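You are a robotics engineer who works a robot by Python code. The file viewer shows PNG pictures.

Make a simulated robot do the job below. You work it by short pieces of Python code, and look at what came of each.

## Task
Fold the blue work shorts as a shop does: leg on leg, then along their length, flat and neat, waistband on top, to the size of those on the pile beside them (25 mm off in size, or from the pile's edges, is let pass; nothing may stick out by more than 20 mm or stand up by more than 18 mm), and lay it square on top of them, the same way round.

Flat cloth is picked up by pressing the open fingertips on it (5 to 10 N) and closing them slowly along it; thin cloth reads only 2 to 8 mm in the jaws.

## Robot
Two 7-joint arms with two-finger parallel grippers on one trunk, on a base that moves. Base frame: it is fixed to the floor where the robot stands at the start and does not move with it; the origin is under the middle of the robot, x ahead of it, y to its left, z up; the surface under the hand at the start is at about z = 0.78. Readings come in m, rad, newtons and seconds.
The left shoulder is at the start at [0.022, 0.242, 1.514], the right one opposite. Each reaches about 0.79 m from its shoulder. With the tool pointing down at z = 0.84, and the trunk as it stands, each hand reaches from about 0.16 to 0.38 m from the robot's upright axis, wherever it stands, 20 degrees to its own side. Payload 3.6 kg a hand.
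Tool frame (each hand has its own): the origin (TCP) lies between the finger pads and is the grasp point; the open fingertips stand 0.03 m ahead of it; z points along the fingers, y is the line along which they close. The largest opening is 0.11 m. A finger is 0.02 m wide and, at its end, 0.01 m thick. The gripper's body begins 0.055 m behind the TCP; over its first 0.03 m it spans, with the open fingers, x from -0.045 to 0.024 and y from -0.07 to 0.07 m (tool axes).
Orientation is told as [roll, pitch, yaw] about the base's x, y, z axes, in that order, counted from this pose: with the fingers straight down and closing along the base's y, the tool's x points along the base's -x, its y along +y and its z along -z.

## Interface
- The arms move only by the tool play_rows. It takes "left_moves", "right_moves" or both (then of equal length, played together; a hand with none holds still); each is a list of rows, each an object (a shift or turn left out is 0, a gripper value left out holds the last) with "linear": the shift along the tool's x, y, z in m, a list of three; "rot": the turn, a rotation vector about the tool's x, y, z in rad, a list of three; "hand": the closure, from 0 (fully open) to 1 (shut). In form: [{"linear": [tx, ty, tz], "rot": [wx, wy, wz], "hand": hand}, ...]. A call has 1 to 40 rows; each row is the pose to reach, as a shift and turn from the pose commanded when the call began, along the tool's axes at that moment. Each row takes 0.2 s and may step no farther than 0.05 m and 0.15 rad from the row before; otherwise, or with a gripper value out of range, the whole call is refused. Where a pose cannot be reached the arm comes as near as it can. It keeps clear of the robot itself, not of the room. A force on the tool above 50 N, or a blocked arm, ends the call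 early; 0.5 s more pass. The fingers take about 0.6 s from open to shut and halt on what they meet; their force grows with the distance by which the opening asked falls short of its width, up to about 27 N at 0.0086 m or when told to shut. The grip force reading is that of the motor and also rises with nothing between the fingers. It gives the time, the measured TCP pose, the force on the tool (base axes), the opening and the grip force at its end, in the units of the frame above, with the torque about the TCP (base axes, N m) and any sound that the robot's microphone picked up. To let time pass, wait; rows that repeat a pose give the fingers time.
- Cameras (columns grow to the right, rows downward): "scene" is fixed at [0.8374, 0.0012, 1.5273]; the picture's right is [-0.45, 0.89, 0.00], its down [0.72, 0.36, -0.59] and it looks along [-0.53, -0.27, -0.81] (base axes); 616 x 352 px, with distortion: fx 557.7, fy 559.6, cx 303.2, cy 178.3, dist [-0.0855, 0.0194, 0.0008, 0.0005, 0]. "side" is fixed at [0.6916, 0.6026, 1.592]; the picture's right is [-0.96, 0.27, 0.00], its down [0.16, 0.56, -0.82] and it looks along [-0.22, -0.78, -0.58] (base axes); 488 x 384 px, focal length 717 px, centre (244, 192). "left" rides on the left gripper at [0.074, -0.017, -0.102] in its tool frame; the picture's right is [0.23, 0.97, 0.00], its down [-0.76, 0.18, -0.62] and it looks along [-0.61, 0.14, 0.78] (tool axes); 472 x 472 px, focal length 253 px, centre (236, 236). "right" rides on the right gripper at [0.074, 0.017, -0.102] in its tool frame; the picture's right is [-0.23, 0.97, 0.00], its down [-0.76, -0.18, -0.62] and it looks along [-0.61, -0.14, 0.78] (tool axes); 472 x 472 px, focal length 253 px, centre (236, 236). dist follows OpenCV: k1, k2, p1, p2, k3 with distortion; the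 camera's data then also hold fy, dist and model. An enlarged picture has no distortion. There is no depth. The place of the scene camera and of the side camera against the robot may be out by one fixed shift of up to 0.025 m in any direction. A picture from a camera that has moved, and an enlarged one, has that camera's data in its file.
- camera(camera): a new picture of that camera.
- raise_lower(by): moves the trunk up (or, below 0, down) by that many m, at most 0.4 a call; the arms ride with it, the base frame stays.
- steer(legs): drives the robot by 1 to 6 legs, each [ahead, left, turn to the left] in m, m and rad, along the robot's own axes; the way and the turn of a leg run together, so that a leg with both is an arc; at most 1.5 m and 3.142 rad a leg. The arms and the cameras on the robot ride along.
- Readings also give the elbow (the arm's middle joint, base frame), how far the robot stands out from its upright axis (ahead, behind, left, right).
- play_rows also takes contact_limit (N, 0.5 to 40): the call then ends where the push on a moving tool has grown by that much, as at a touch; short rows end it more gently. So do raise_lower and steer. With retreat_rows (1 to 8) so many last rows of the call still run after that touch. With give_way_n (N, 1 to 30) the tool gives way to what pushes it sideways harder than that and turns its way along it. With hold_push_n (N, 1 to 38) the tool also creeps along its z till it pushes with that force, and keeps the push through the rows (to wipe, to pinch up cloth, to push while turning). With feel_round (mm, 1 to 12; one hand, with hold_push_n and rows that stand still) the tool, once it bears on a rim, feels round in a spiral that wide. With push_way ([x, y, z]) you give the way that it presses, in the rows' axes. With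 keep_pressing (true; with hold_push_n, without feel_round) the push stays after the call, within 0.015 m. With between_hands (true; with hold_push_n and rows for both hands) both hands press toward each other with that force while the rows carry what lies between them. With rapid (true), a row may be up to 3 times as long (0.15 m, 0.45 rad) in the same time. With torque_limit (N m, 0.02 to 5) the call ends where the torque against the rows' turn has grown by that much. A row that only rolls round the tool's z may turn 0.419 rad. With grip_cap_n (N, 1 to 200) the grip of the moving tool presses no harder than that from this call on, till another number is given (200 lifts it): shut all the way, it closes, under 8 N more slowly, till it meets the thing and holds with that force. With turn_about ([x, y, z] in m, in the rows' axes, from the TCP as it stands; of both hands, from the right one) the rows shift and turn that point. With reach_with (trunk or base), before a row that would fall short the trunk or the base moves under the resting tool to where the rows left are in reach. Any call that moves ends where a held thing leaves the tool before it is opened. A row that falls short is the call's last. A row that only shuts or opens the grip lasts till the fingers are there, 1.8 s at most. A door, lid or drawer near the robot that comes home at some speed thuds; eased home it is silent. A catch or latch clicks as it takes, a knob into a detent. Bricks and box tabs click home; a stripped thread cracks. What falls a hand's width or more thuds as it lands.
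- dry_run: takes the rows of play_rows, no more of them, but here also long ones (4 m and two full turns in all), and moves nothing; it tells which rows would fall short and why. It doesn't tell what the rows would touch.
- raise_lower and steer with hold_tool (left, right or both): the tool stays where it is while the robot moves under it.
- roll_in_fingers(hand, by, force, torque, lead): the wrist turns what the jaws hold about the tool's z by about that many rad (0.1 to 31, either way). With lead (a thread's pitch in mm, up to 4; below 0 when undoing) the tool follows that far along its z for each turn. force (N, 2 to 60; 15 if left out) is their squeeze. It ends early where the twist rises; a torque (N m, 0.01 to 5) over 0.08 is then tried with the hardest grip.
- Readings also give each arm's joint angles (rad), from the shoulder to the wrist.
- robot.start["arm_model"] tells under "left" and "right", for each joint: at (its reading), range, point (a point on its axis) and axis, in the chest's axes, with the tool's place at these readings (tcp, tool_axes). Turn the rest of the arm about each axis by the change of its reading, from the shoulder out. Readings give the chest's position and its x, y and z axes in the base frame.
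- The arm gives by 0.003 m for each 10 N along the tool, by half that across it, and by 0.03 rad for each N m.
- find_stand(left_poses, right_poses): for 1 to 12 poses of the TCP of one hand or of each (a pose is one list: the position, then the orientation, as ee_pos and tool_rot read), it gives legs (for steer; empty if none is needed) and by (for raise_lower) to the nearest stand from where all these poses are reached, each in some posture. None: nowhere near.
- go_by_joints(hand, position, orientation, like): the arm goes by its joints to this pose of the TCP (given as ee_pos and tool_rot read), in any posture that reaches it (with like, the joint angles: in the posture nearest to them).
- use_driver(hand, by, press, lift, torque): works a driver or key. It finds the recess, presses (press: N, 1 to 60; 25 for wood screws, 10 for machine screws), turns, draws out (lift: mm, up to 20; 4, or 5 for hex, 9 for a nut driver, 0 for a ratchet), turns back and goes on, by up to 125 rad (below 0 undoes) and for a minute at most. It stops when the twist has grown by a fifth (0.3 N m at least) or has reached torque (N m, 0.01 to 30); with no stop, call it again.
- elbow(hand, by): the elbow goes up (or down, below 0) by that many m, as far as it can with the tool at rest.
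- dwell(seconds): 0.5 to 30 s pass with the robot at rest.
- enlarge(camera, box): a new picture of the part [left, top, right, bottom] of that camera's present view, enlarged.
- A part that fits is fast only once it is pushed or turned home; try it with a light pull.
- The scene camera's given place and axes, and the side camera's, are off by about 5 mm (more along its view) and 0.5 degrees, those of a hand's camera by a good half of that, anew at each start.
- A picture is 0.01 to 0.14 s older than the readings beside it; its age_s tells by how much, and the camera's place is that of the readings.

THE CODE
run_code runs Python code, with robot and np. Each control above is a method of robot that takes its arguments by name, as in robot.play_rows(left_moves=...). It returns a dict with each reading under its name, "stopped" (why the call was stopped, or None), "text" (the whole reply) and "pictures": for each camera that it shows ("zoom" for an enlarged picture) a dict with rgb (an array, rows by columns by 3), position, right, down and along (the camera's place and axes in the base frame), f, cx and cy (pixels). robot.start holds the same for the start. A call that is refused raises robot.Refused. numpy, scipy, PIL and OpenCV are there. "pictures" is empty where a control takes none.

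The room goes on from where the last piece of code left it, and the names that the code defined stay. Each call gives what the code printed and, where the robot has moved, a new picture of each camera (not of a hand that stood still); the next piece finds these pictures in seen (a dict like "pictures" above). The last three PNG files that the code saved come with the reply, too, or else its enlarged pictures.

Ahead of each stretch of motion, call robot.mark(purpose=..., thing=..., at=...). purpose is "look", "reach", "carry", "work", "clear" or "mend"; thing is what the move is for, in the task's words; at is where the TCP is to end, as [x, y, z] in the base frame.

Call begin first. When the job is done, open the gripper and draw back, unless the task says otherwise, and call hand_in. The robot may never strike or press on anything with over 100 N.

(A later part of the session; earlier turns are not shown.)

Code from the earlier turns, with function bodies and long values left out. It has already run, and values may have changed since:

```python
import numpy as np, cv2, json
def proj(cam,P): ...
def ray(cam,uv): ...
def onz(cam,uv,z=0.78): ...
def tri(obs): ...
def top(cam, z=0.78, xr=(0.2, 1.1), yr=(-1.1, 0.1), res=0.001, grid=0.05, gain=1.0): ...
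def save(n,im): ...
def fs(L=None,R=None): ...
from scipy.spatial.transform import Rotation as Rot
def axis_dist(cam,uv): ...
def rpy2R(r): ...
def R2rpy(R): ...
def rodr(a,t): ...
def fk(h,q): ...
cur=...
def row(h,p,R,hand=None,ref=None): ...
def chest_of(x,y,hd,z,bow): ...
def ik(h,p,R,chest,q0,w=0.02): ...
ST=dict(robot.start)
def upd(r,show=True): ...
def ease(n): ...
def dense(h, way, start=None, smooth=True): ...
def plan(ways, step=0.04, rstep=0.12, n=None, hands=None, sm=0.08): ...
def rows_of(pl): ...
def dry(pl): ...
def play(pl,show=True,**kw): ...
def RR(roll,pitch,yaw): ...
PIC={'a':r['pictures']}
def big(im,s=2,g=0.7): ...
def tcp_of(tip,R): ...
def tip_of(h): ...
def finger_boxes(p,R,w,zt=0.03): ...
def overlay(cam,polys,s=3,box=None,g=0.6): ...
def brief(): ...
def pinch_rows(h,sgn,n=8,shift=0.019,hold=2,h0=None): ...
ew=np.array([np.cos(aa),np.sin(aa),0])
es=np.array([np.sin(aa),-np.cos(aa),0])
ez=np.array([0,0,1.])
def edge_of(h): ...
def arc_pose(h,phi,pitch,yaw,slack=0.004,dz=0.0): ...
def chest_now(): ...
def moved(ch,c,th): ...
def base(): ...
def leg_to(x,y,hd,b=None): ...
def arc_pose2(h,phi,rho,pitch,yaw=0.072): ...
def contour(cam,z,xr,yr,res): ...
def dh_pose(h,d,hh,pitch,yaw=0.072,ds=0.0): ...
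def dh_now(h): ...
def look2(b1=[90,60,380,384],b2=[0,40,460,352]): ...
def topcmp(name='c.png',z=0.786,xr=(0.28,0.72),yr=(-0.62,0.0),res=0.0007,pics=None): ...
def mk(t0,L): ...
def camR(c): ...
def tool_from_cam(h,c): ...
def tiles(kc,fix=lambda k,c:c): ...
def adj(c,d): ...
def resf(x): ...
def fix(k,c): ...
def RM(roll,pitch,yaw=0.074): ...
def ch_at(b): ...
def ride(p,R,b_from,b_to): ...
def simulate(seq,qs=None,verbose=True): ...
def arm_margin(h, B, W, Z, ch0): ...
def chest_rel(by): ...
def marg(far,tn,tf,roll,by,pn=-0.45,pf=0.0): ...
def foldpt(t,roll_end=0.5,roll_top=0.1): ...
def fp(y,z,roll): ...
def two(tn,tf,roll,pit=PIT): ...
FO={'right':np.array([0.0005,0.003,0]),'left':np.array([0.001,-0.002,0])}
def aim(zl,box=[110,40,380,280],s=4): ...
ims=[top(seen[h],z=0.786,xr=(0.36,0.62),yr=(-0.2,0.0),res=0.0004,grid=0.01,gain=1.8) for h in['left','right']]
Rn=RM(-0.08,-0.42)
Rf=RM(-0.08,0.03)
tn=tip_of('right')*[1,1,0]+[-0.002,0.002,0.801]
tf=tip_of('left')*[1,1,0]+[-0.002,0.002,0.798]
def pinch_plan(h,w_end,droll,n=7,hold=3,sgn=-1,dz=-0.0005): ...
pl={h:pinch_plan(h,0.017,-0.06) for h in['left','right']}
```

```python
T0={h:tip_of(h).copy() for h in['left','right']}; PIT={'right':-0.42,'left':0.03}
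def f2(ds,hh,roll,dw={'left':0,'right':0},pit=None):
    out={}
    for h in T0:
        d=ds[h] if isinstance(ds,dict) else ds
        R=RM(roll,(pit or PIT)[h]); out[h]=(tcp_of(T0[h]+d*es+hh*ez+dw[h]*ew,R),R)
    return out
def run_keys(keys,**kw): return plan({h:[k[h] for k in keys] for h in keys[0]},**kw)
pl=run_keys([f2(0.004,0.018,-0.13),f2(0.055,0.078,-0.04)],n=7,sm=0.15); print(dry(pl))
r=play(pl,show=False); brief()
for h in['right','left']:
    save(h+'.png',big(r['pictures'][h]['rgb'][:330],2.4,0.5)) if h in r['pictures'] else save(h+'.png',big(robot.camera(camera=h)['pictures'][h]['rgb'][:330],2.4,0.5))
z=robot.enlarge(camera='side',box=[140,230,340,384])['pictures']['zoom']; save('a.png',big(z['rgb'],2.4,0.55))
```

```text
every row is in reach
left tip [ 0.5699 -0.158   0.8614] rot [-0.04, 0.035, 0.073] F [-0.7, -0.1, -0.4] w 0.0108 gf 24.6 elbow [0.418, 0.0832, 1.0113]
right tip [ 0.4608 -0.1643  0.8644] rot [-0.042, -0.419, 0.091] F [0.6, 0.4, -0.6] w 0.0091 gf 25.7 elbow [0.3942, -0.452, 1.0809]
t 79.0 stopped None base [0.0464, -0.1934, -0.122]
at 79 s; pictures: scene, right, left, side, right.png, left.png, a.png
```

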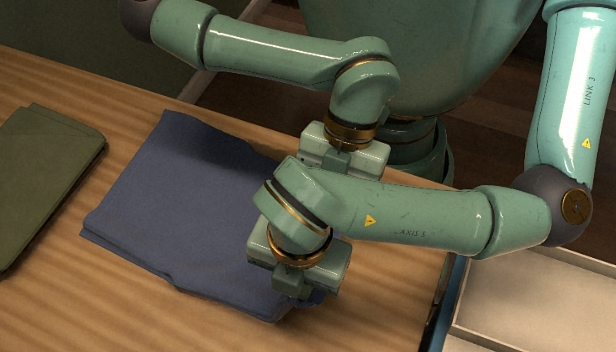

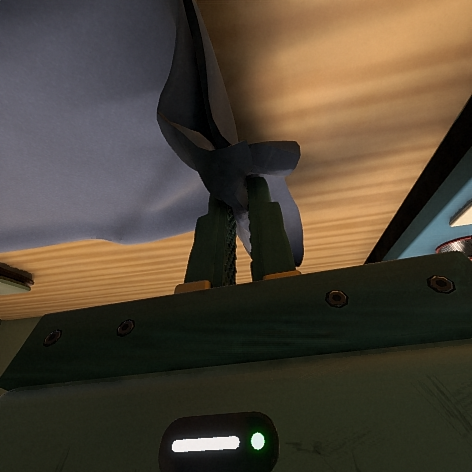

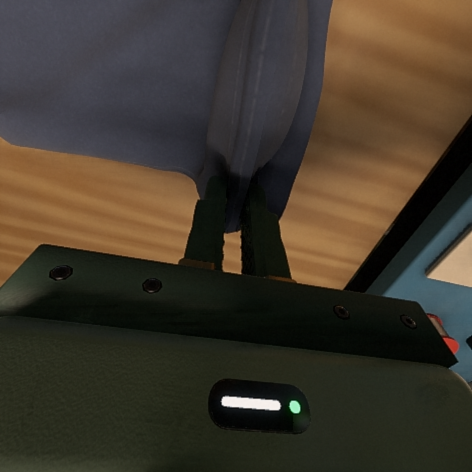

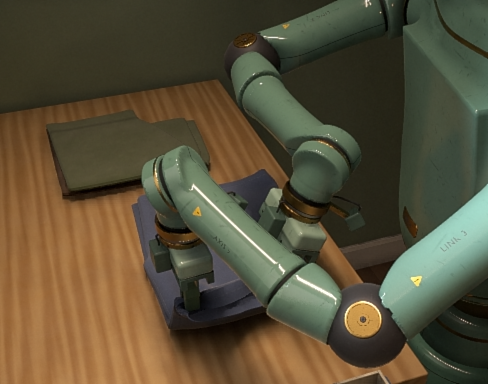

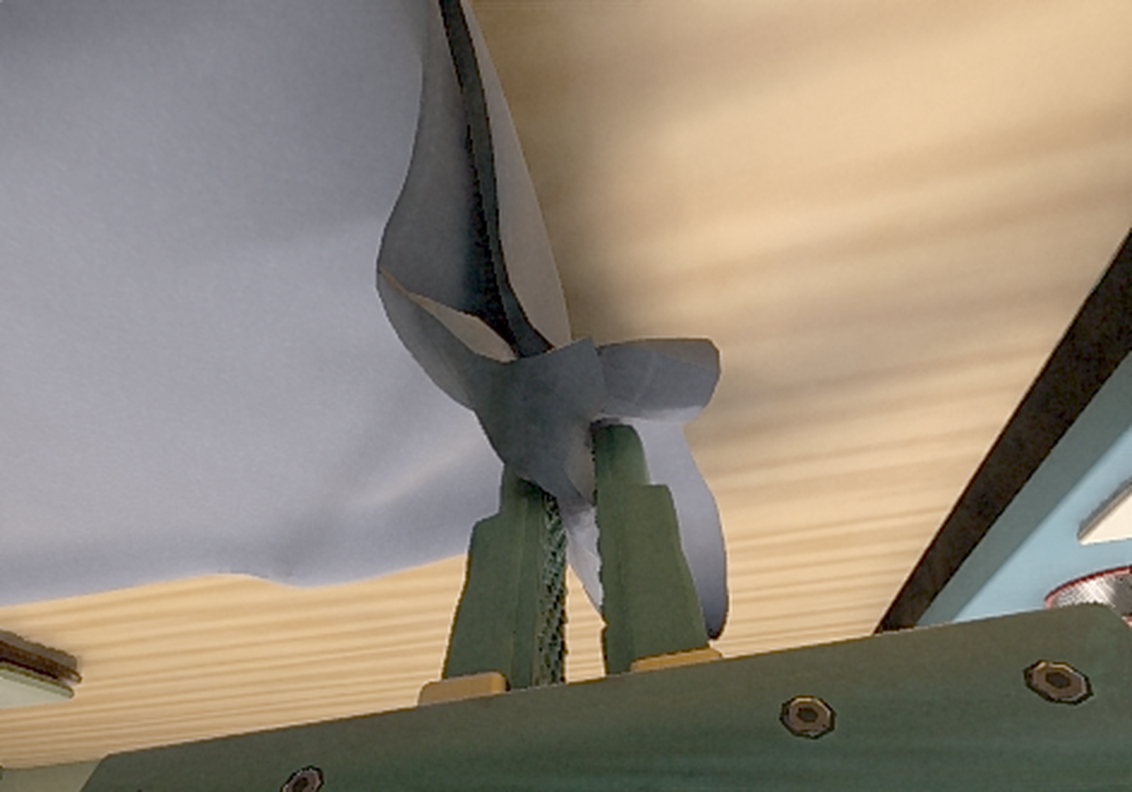

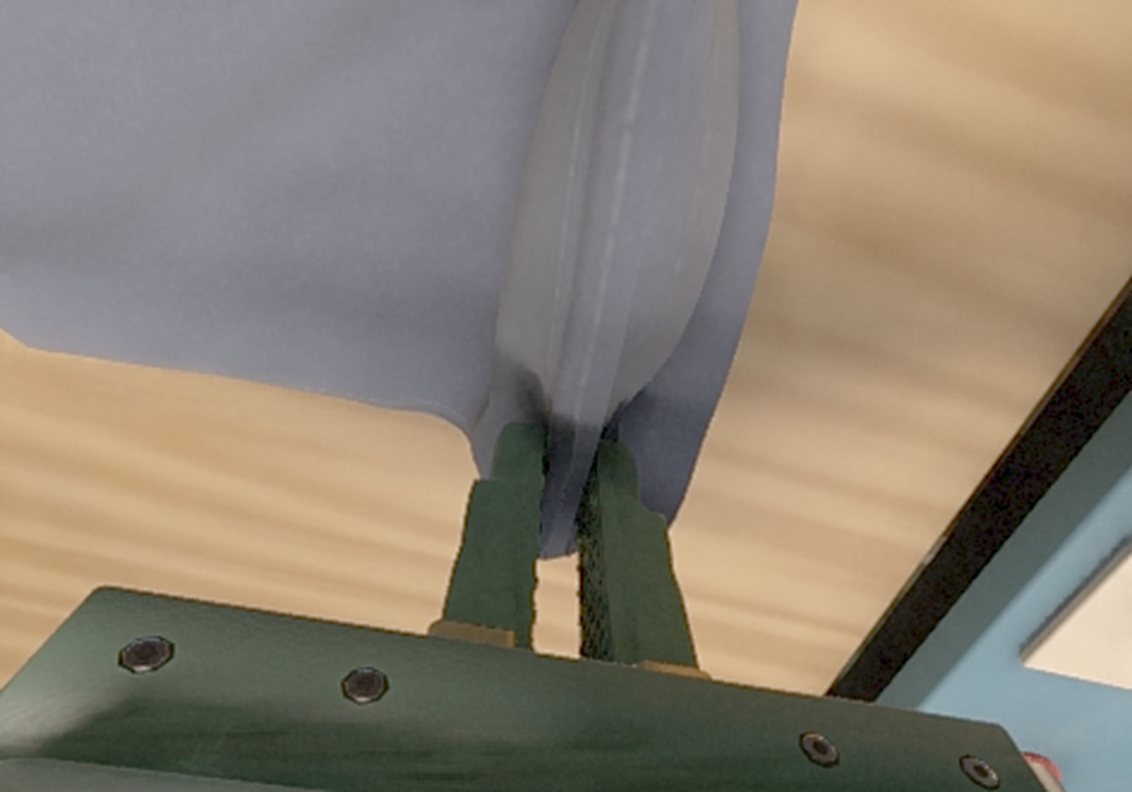

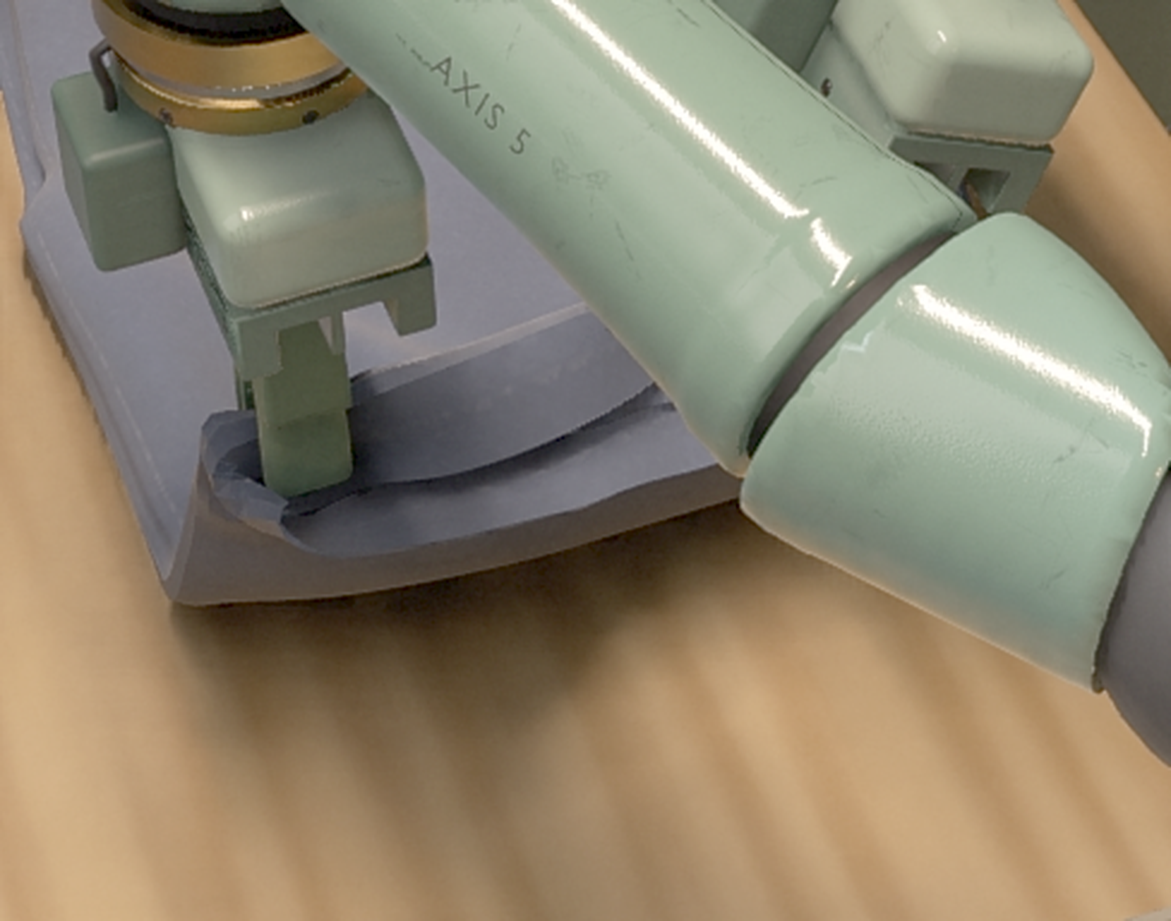

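```python
pl=run_keys([f2(0.13,0.15,0.05),f2(0.20,0.203,0.13)],n=9,sm=0.2); t=dry(pl); print(t)
B1=np.array([0.07,-0.265,-0.72])
P2={'left':0.0,'right':-0.15}
seq=[('now',base(),dict(cur)),('top',base(),f2(0.2,0.203,0.13)),('topB',B1,f2(0.2,0.203,0.13)),('mid',B1,f2(0.3,0.125,0.45)),('end',B1,f2(0.385,0.04,0.55)),
('G',B1,two([0.385,-0.36,0.80],[0.59,-0.345,0.80],-0.15,P2))]
_=simulate(seq)
if 'every row' in t:
    r=play(pl,show=False); brief()
```

```text
every row is in reach
now   left  err 0.0000 dist 0.471 elbow [0.42 0.08 1.01] ymin 0.08 zmin 1.01 wrist(chest) [ 0.47  0.11 -0.01] q [ 1.13  0.33 -0.96  1.54  1.89 -2.36  2.02]
now   right err 0.0000 dist 0.409 elbow [ 0.39 -0.45  1.08] ymin -0.45 zmin 1.08 wrist(chest) [ 0.27  0.07 -0.06] q [ 1.46 -0.   -1.68  1.85  1.52 -1.99  2.31]
top   left  err 0.0001 dist 0.571 elbow [ 0.44 -0.09  1.15] ymin -0.09 zmin 1.03 wrist(chest) [ 0.48 -0.07  0.12] q [ 1.62 -0.21 -1.15  0.85  2.19 -2.55  2.2 ]
top   right err 0.0000 dist 0.310 elbow [ 0.35 -0.62  1.14] ymin -0.62 zmin 1.09 wrist(chest) [ 0.29 -0.1   0.07] q [ 1.63  0.58 -1.37  2.26  1.8  -1.91  2.09]
topB  left  err 0.0000 dist 0.363 elbow [ 0.58 -0.05  1.15] ymin -0.07 zmin 1.14 wrist(chest) [0.36 0.3  0.1 ] q [ 1.55  1.09 -1.22  2.05  2.58 -2.45  2.69]
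topB  right err 0.0001 dist 0.447 elbow [ 0.26 -0.6   1.13] ymin -0.62 zmin 1.13 wrist(chest) [0.22 0.15 0.06] q [ 1.58 -0.31 -1.39  1.67  1.69 -1.83  1.73]
mid   left  err 0.0000 dist 0.483 elbow [ 0.59 -0.21  1.12] ymin -0.21 zmin 1.12 wrist(chest) [0.5  0.18 0.02] q [ 1.57  0.57 -1.51  1.48  2.59 -2.6   2.79]
mid   right err 0.0000 dist 0.435 elbow [ 0.18 -0.68  1.02] ymin -0.68 zmin 1.02 wrist(chest) [ 0.35  0.04 -0.02] q [ 1.22  0.07 -1.26  1.73  1.56 -1.52  1.24]
end   left  err 0.0001 dist 0.587 elbow [ 0.5  -0.34  1.07] ymin -0.34 zmin 1.07 wrist(chest) [ 0.59  0.11 -0.06] q [ 1.38  0.07 -1.3   0.65  2.14 -2.6   2.42]
end   right err 0.0000 dist 0.479 elbow [ 0.13 -0.69  0.98] ymin -0.69 zmin 0.98 wrist(chest) [ 0.44 -0.03 -0.1 ] q [ 1.04  0.21 -1.16  1.5   1.63 -1.35  0.75]
G     right err 0.0001 dist 0.448 elbow [ 0.23 -0.59  1.02] ymin -0.69 zmin 0.98 wrist(chest) [ 0.22  0.14 -0.12] q [ 1.23 -0.25 -1.73  1.66  1.57 -2.05  1.81]
G     left  err 0.0000 dist 0.381 elbow [ 0.53 -0.03  1.01] ymin -0.27 zmin 1.00 wrist(chest) [ 0.38  0.31 -0.09] q [ 0.68  0.94 -0.73  1.97  1.62 -1.84  2.12]
left tip [ 0.5802 -0.3035  0.99  ] rot [0.133, 0.028, 0.075] F [-0.7, 0.6, -0.4] w 0.0108 gf 24.7 elbow [0.4391, -0.0901, 1.1531]
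right tip [ 0.472  -0.3093  0.9936] rot [0.145, -0.419, 0.021] F [0.5, 0.3, -0.6] w 0.009 gf 25.2 elbow [0.3491, -0.6252, 1.1422]
t 81.2 stopped None base [0.0464, -0.1934, -0.122]
at 81 s; pictures: scene, right, left, side
```

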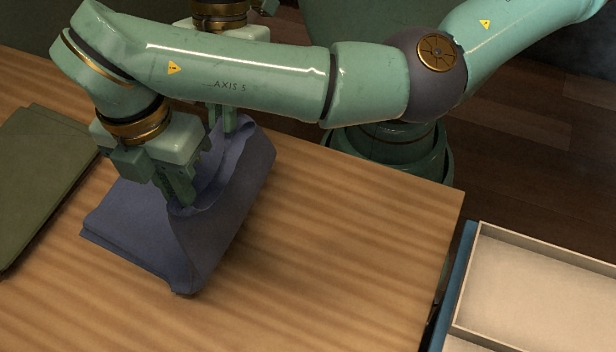

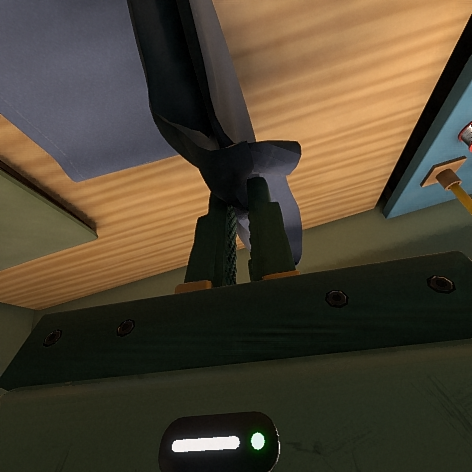

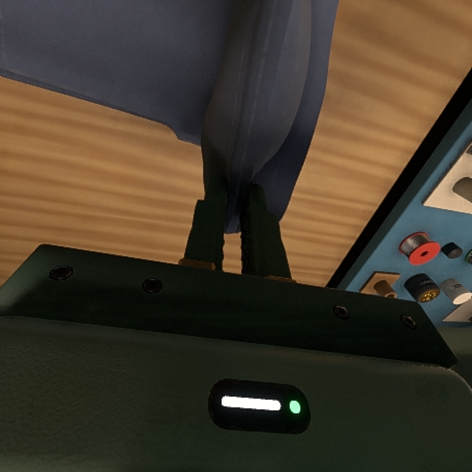

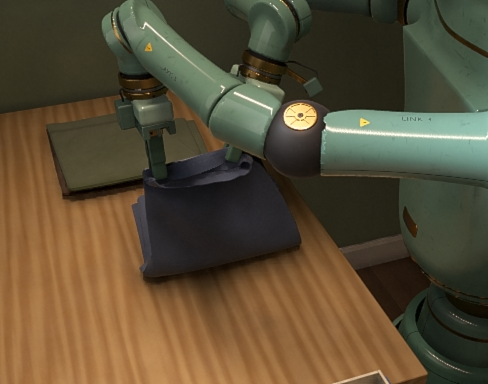

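```python
B1=np.array([0.063,-0.27,-0.69])
r=upd(robot.steer(legs=[leg_to(*B1)],hold_tool='both'),show=False); brief(); print(ST['left_joint angles'],ST['right_joint angles'])
pl=run_keys([f2(0.255,0.165,0.3),f2(0.315,0.108,0.48)],n=8,sm=0.2); print(dry(pl))
print(dry(run_keys([f2(0.315,0.108,0.48),f2(0.385,0.04,0.55)],n=10,sm=0.2)))
```

```text
left tip [ 0.5798 -0.3048  0.99  ] rot [0.136, 0.033, 0.077] F [-0.2, 0.4, -0.6] w 0.0108 gf 24.2 elbow [0.5759, -0.0489, 1.161]
right tip [ 0.4721 -0.31    0.9936] rot [0.147, -0.414, 0.017] F [0.4, 0.0, -0.9] w 0.0089 gf 25.5 elbow [0.265, -0.5992, 1.13]
t 87.1 stopped None base [0.0614, -0.2732, -0.691]
[1.656, 1.068, -1.342, 2.007, 2.548, -2.372, 2.606] [1.583, -0.304, -1.388, 1.653, 1.693, -1.834, 1.737]
every row is in reach
every row is in reach
at 87 s; pictures: scene, side
```

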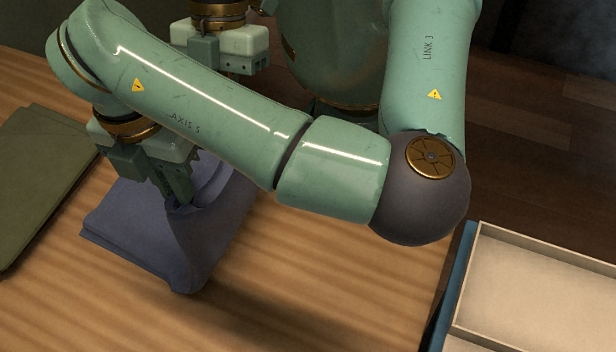

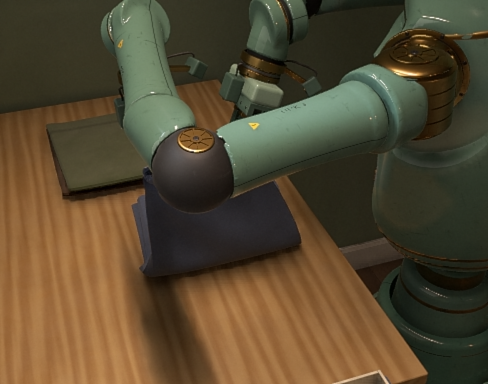

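```python
r=play(pl,show=False); brief()
def tv(z=0.79,xr=(0.29,0.67),yr=(-0.64,-0.2),res=0.0006,name='c.png',grid=0.02,gain=1.8):
    ims=[top(fix(k,robot.camera(camera=k)['pictures'][k]),z=z,xr=xr,yr=yr,res=res,grid=grid,gain=gain) for k in['scene','side']]
    save(name,np.hstack(ims))
tv(z=0.792); look2([90,60,380,330],[0,40,400,352])
```

```text
left tip [ 0.5887 -0.4169  0.8943] rot [0.478, 0.032, 0.089] F [-1.5, 1.2, -0.3] w 0.0107 gf 24.4 elbow [0.572, -0.2349, 1.1478]
right tip [ 0.4796 -0.4232  0.8982] rot [0.518, -0.367, -0.131] F [2.0, 0.2, -0.6] w 0.0086 gf 24.6 elbow [0.1701, -0.6889, 1.0111]
t 91.8 stopped None base [0.0614, -0.2731, -0.691]
at 92 s; pictures: scene, right, left, side, c.png, a.png, b.png
```

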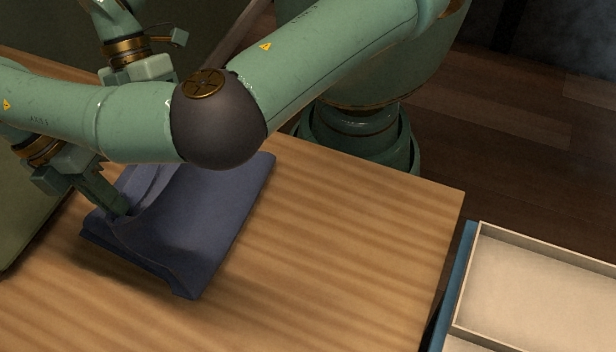

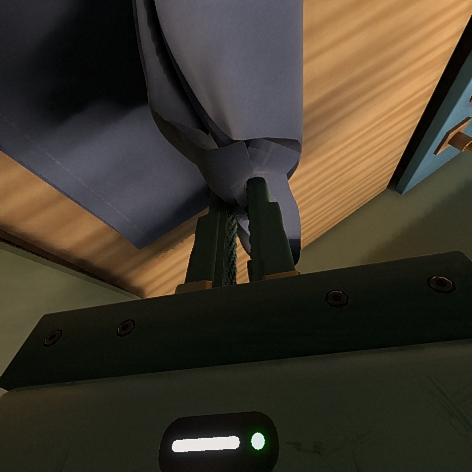

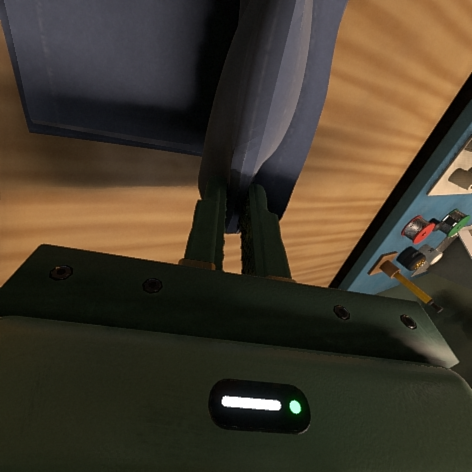

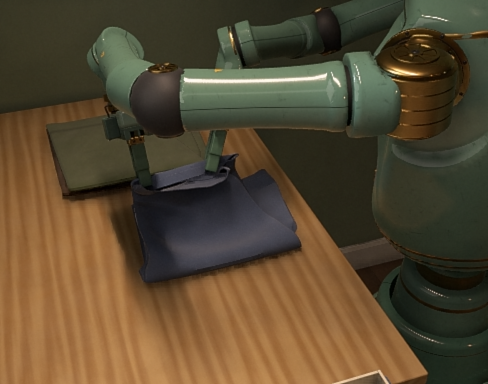

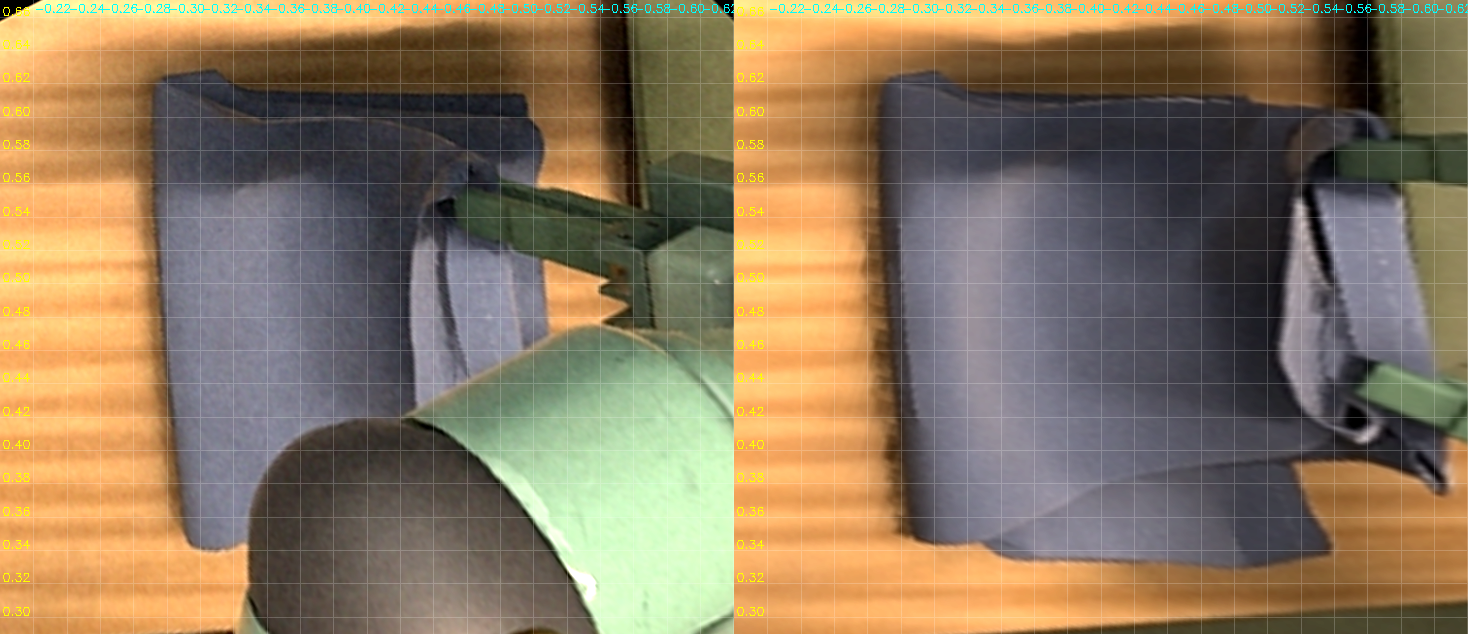

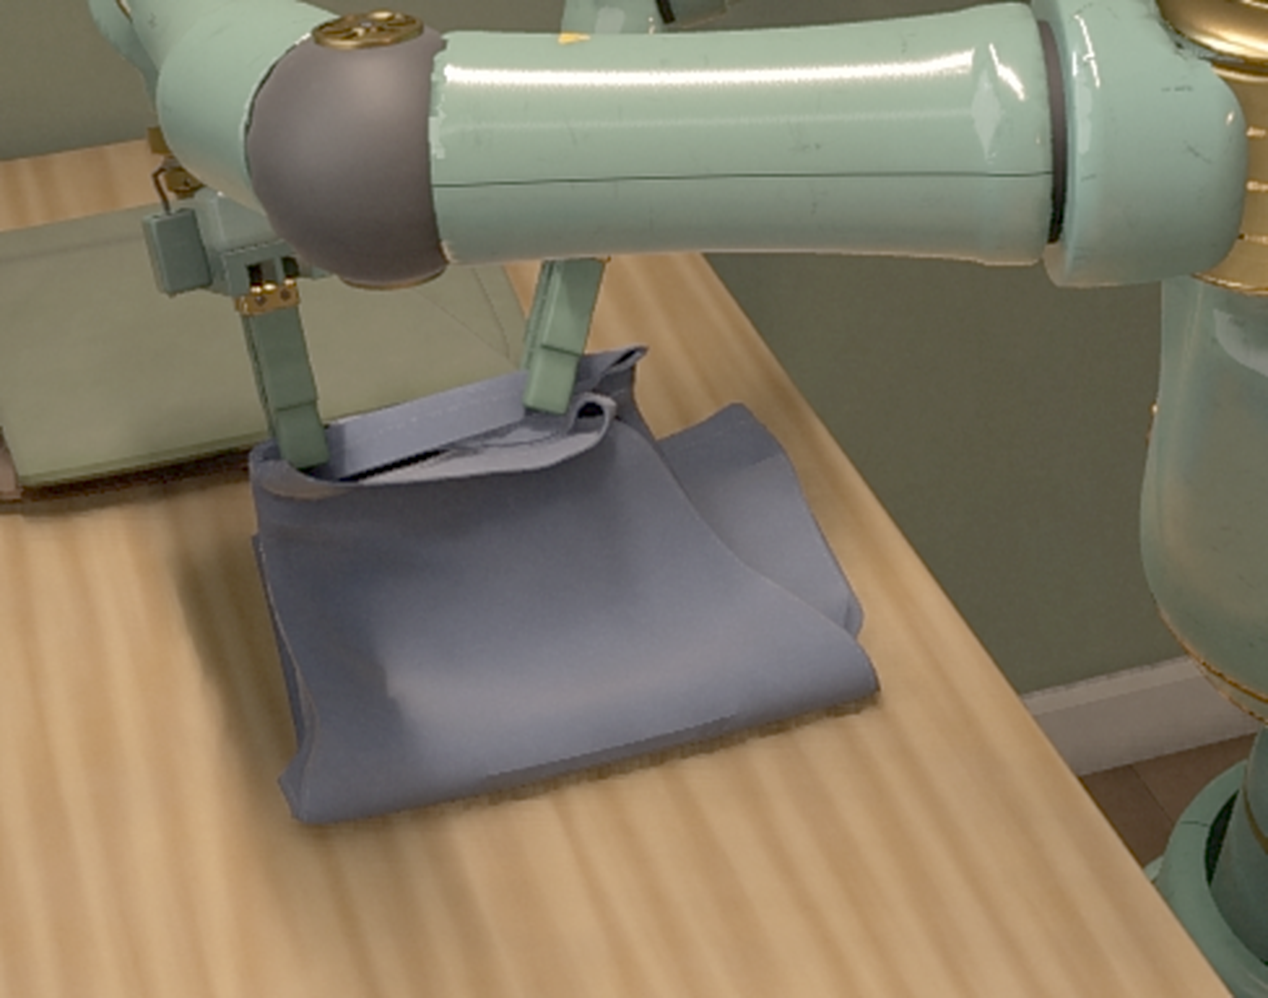

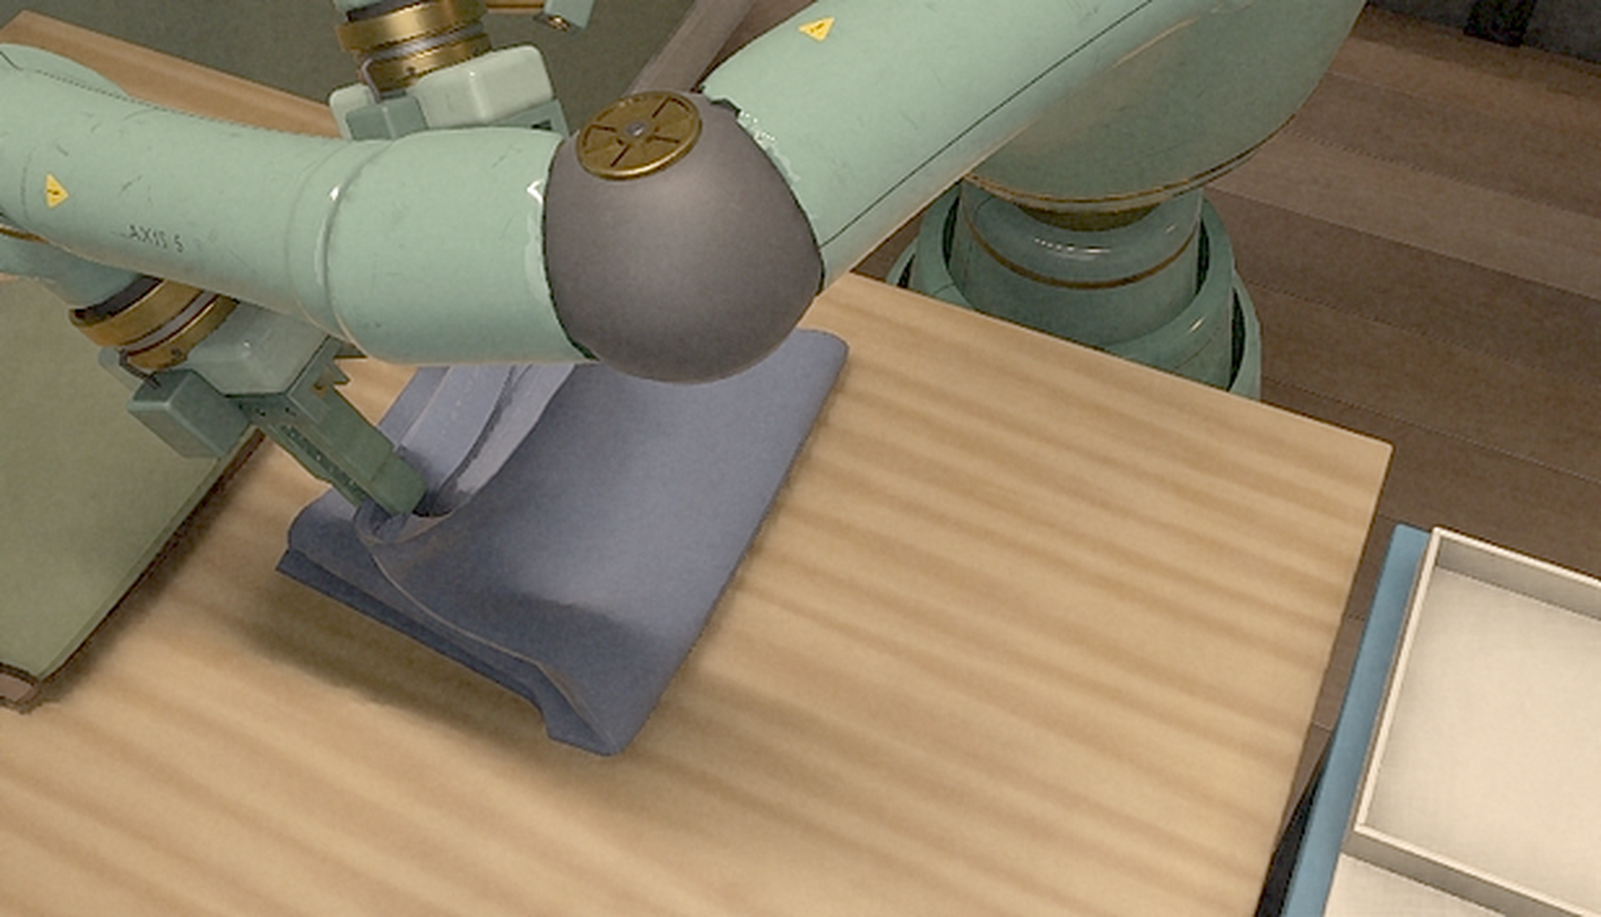

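```python
pe={'right':-0.5,'left':-0.07}
pl=run_keys([f2(0.365,0.082,0.5,pit={'right':-0.46,'left':-0.02}),f2(0.408,0.034,0.48,pit=pe)],n=8,sm=0.2); t=dry(pl); print(t)
if 'every row' in t:
    r=play(pl,show=False); brief(); tv(z=0.792); look2([90,60,380,330],[0,40,400,352])
```

```text
every row is in reach
left tip [ 0.5952 -0.5092  0.8205] rot [0.484, -0.064, 0.044] F [-2.3, 1.0, 0.2] w 0.0107 gf 24.0 elbow [0.494, -0.3481, 1.0909]
right tip [ 0.4874 -0.5153  0.8256] rot [0.534, -0.441, -0.171] F [2.5, 1.0, -0.7] w 0.0086 gf 24.3 elbow [0.1161, -0.7071, 0.9749]
t 93.8 stopped None base [0.0614, -0.2731, -0.691]
at 94 s; pictures: scene, right, left, side, c.png, a.png, b.png
```

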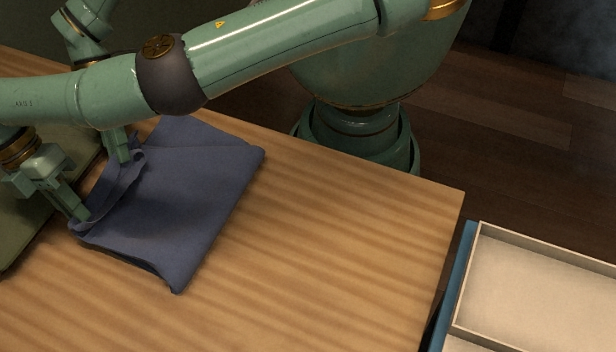

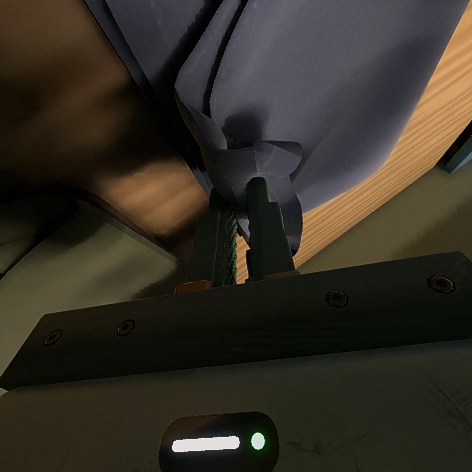

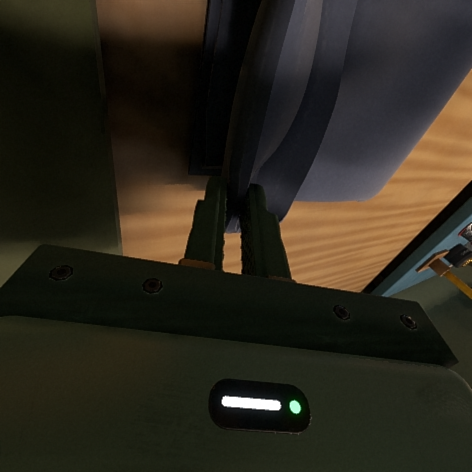

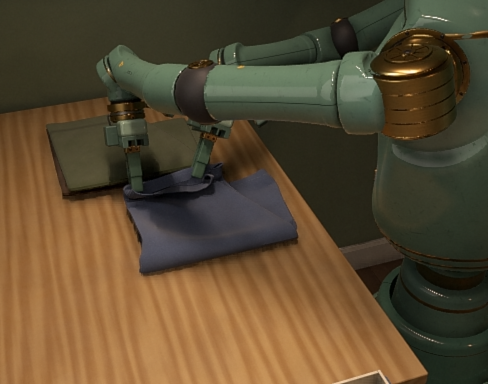

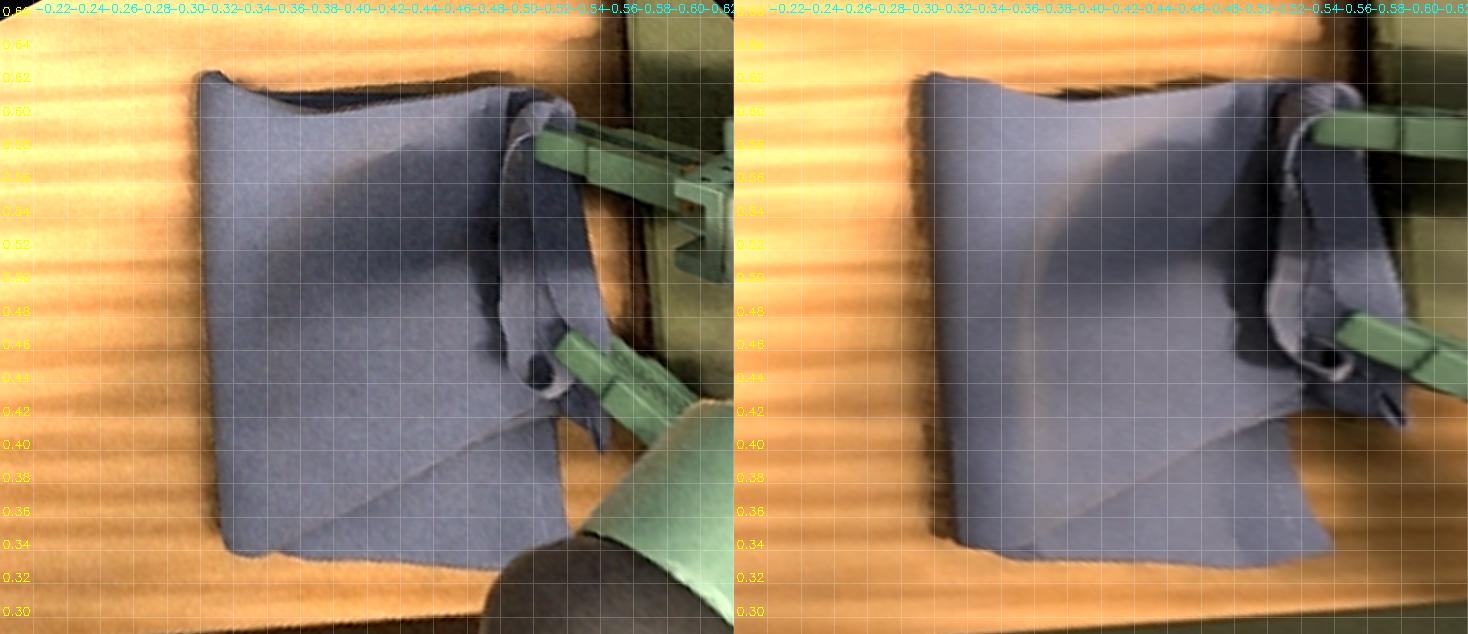

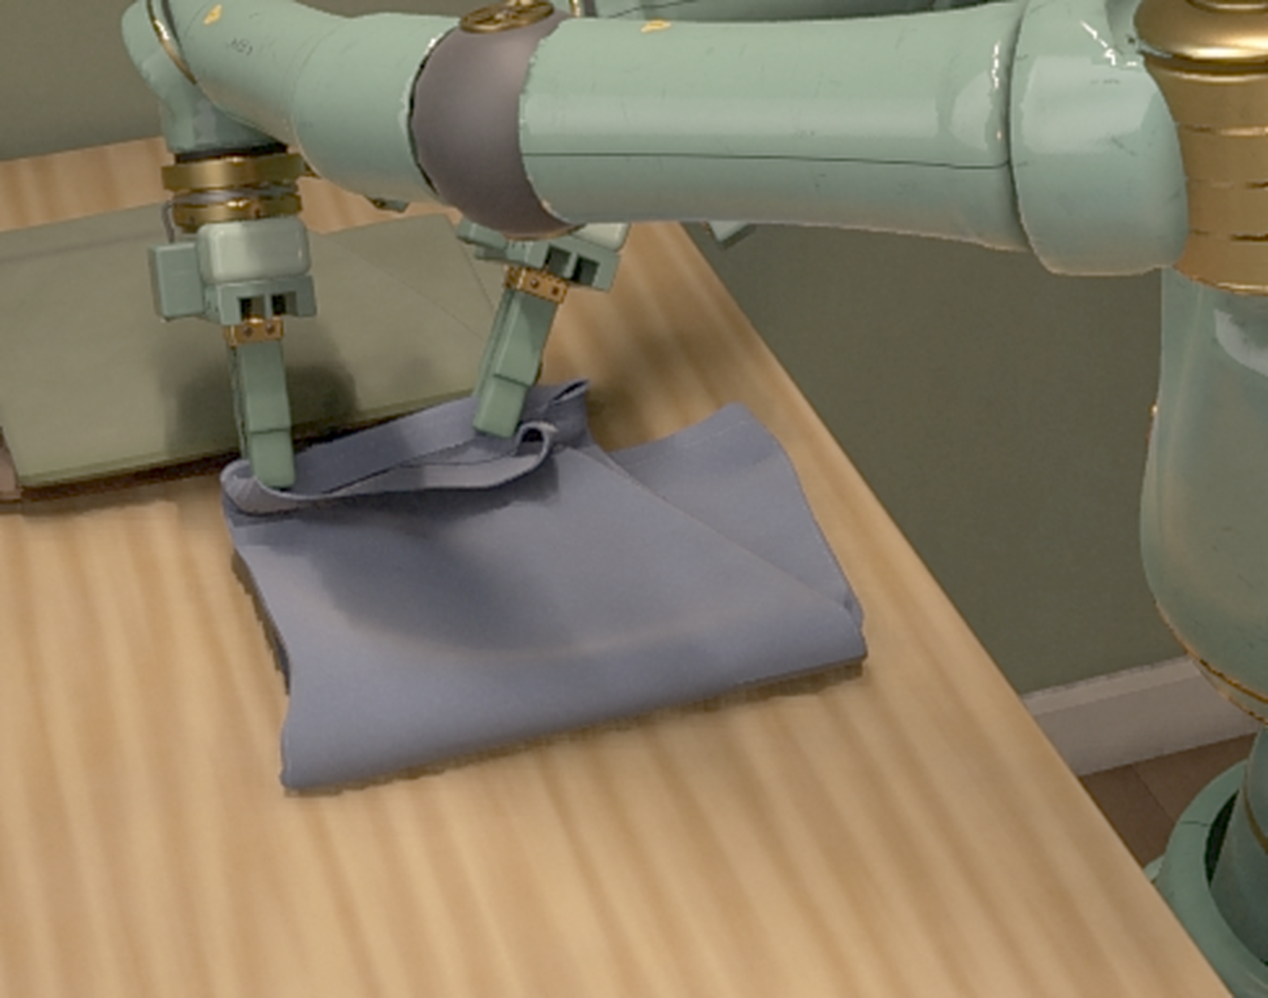

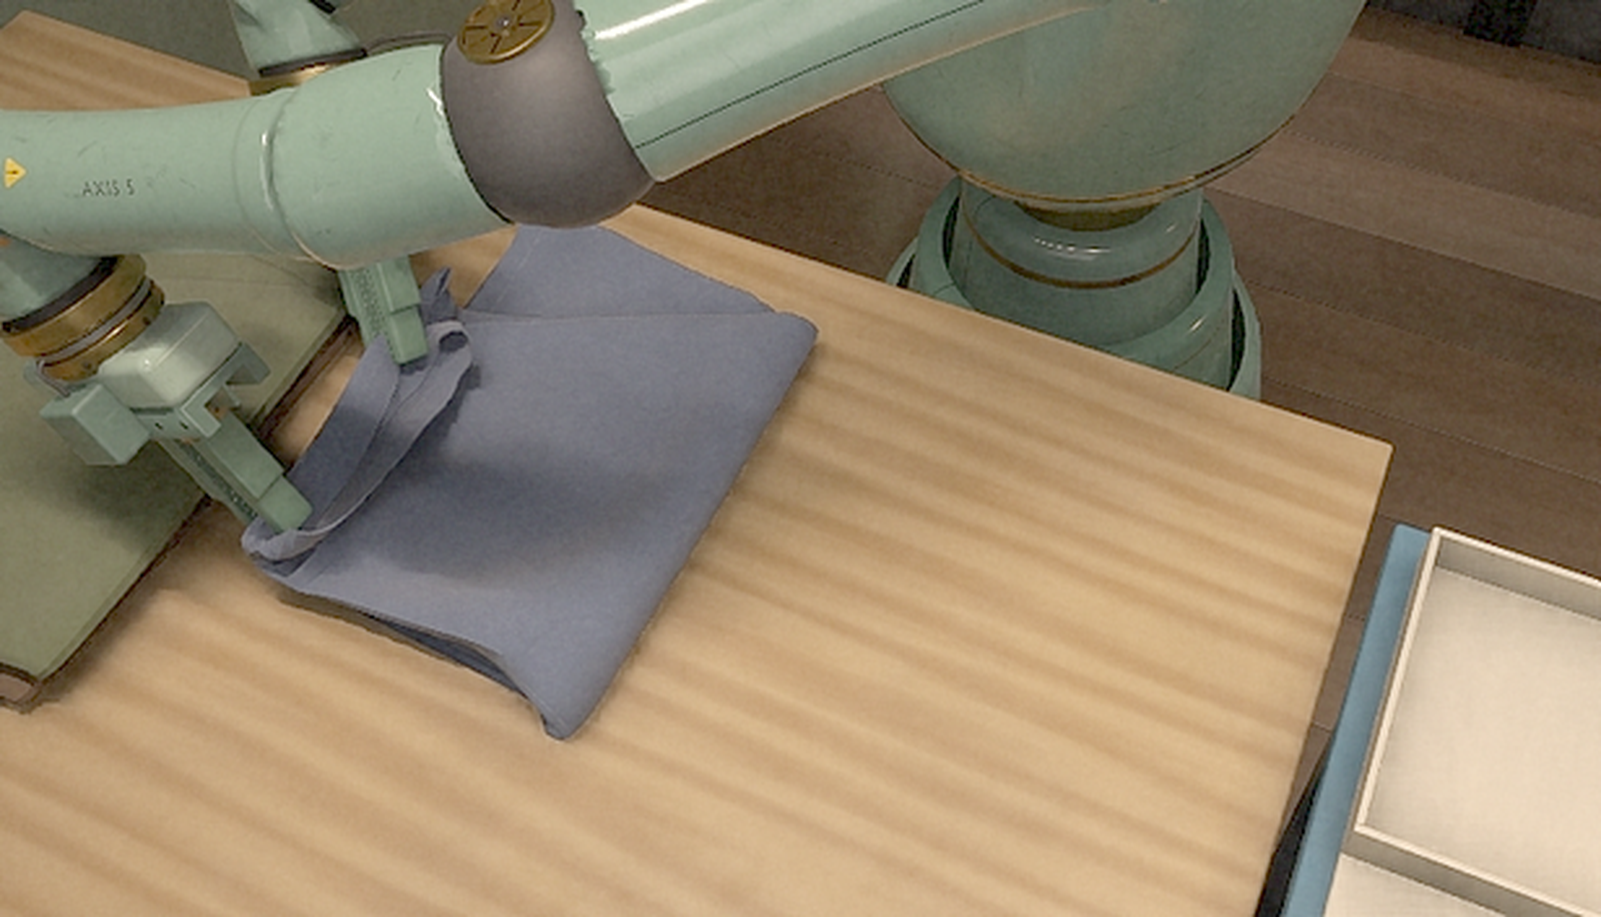

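```python
pl={}
for h in T0:
    L=[]
    for ds,hh,ro,hd in[(0.409,0.033,0.47,0.84),(0.412,0.033,0.45,0.72),(0.417,0.035,0.41,0.6),(0.423,0.043,0.35,0.52),(0.426,0.058,0.28,0.48),(0.424,0.076,0.2,0.45),(0.42,0.088,0.14,0.45)]:
        p,R=f2(ds,hh,ro,pit=pe)[h]; L.append((p,R,hd))
    pl[h]=L
t=dry(pl); print(t)
robot.mark(purpose='clear',thing='waistband of the blue work shorts',at=pl['left'][-1][0].tolist())
if 'every row' in t:
    r=play(pl,show=False); brief(); tv(z=0.797); look2([90,100,340,300],[0,60,340,320])
```

```text
every row is in reach
left tip [ 0.5964 -0.5226  0.8758] rot [0.138, -0.077, 0.06] F [-0.1, 0.6, -0.2] w 0.0602 gf 0.0 elbow [0.557, -0.266, 1.12]
right tip [ 0.4865 -0.5284  0.8789] rot [0.157, -0.496, -0.001] F [0.0, 0.0, -0.2] w 0.0602 gf 0.1 elbow [0.146, -0.72, 1.0199]
t 95.7 stopped None base [0.0614, -0.2731, -0.691]
at 96 s; pictures: scene, right, left, side, c.png, a.png, b.png
```

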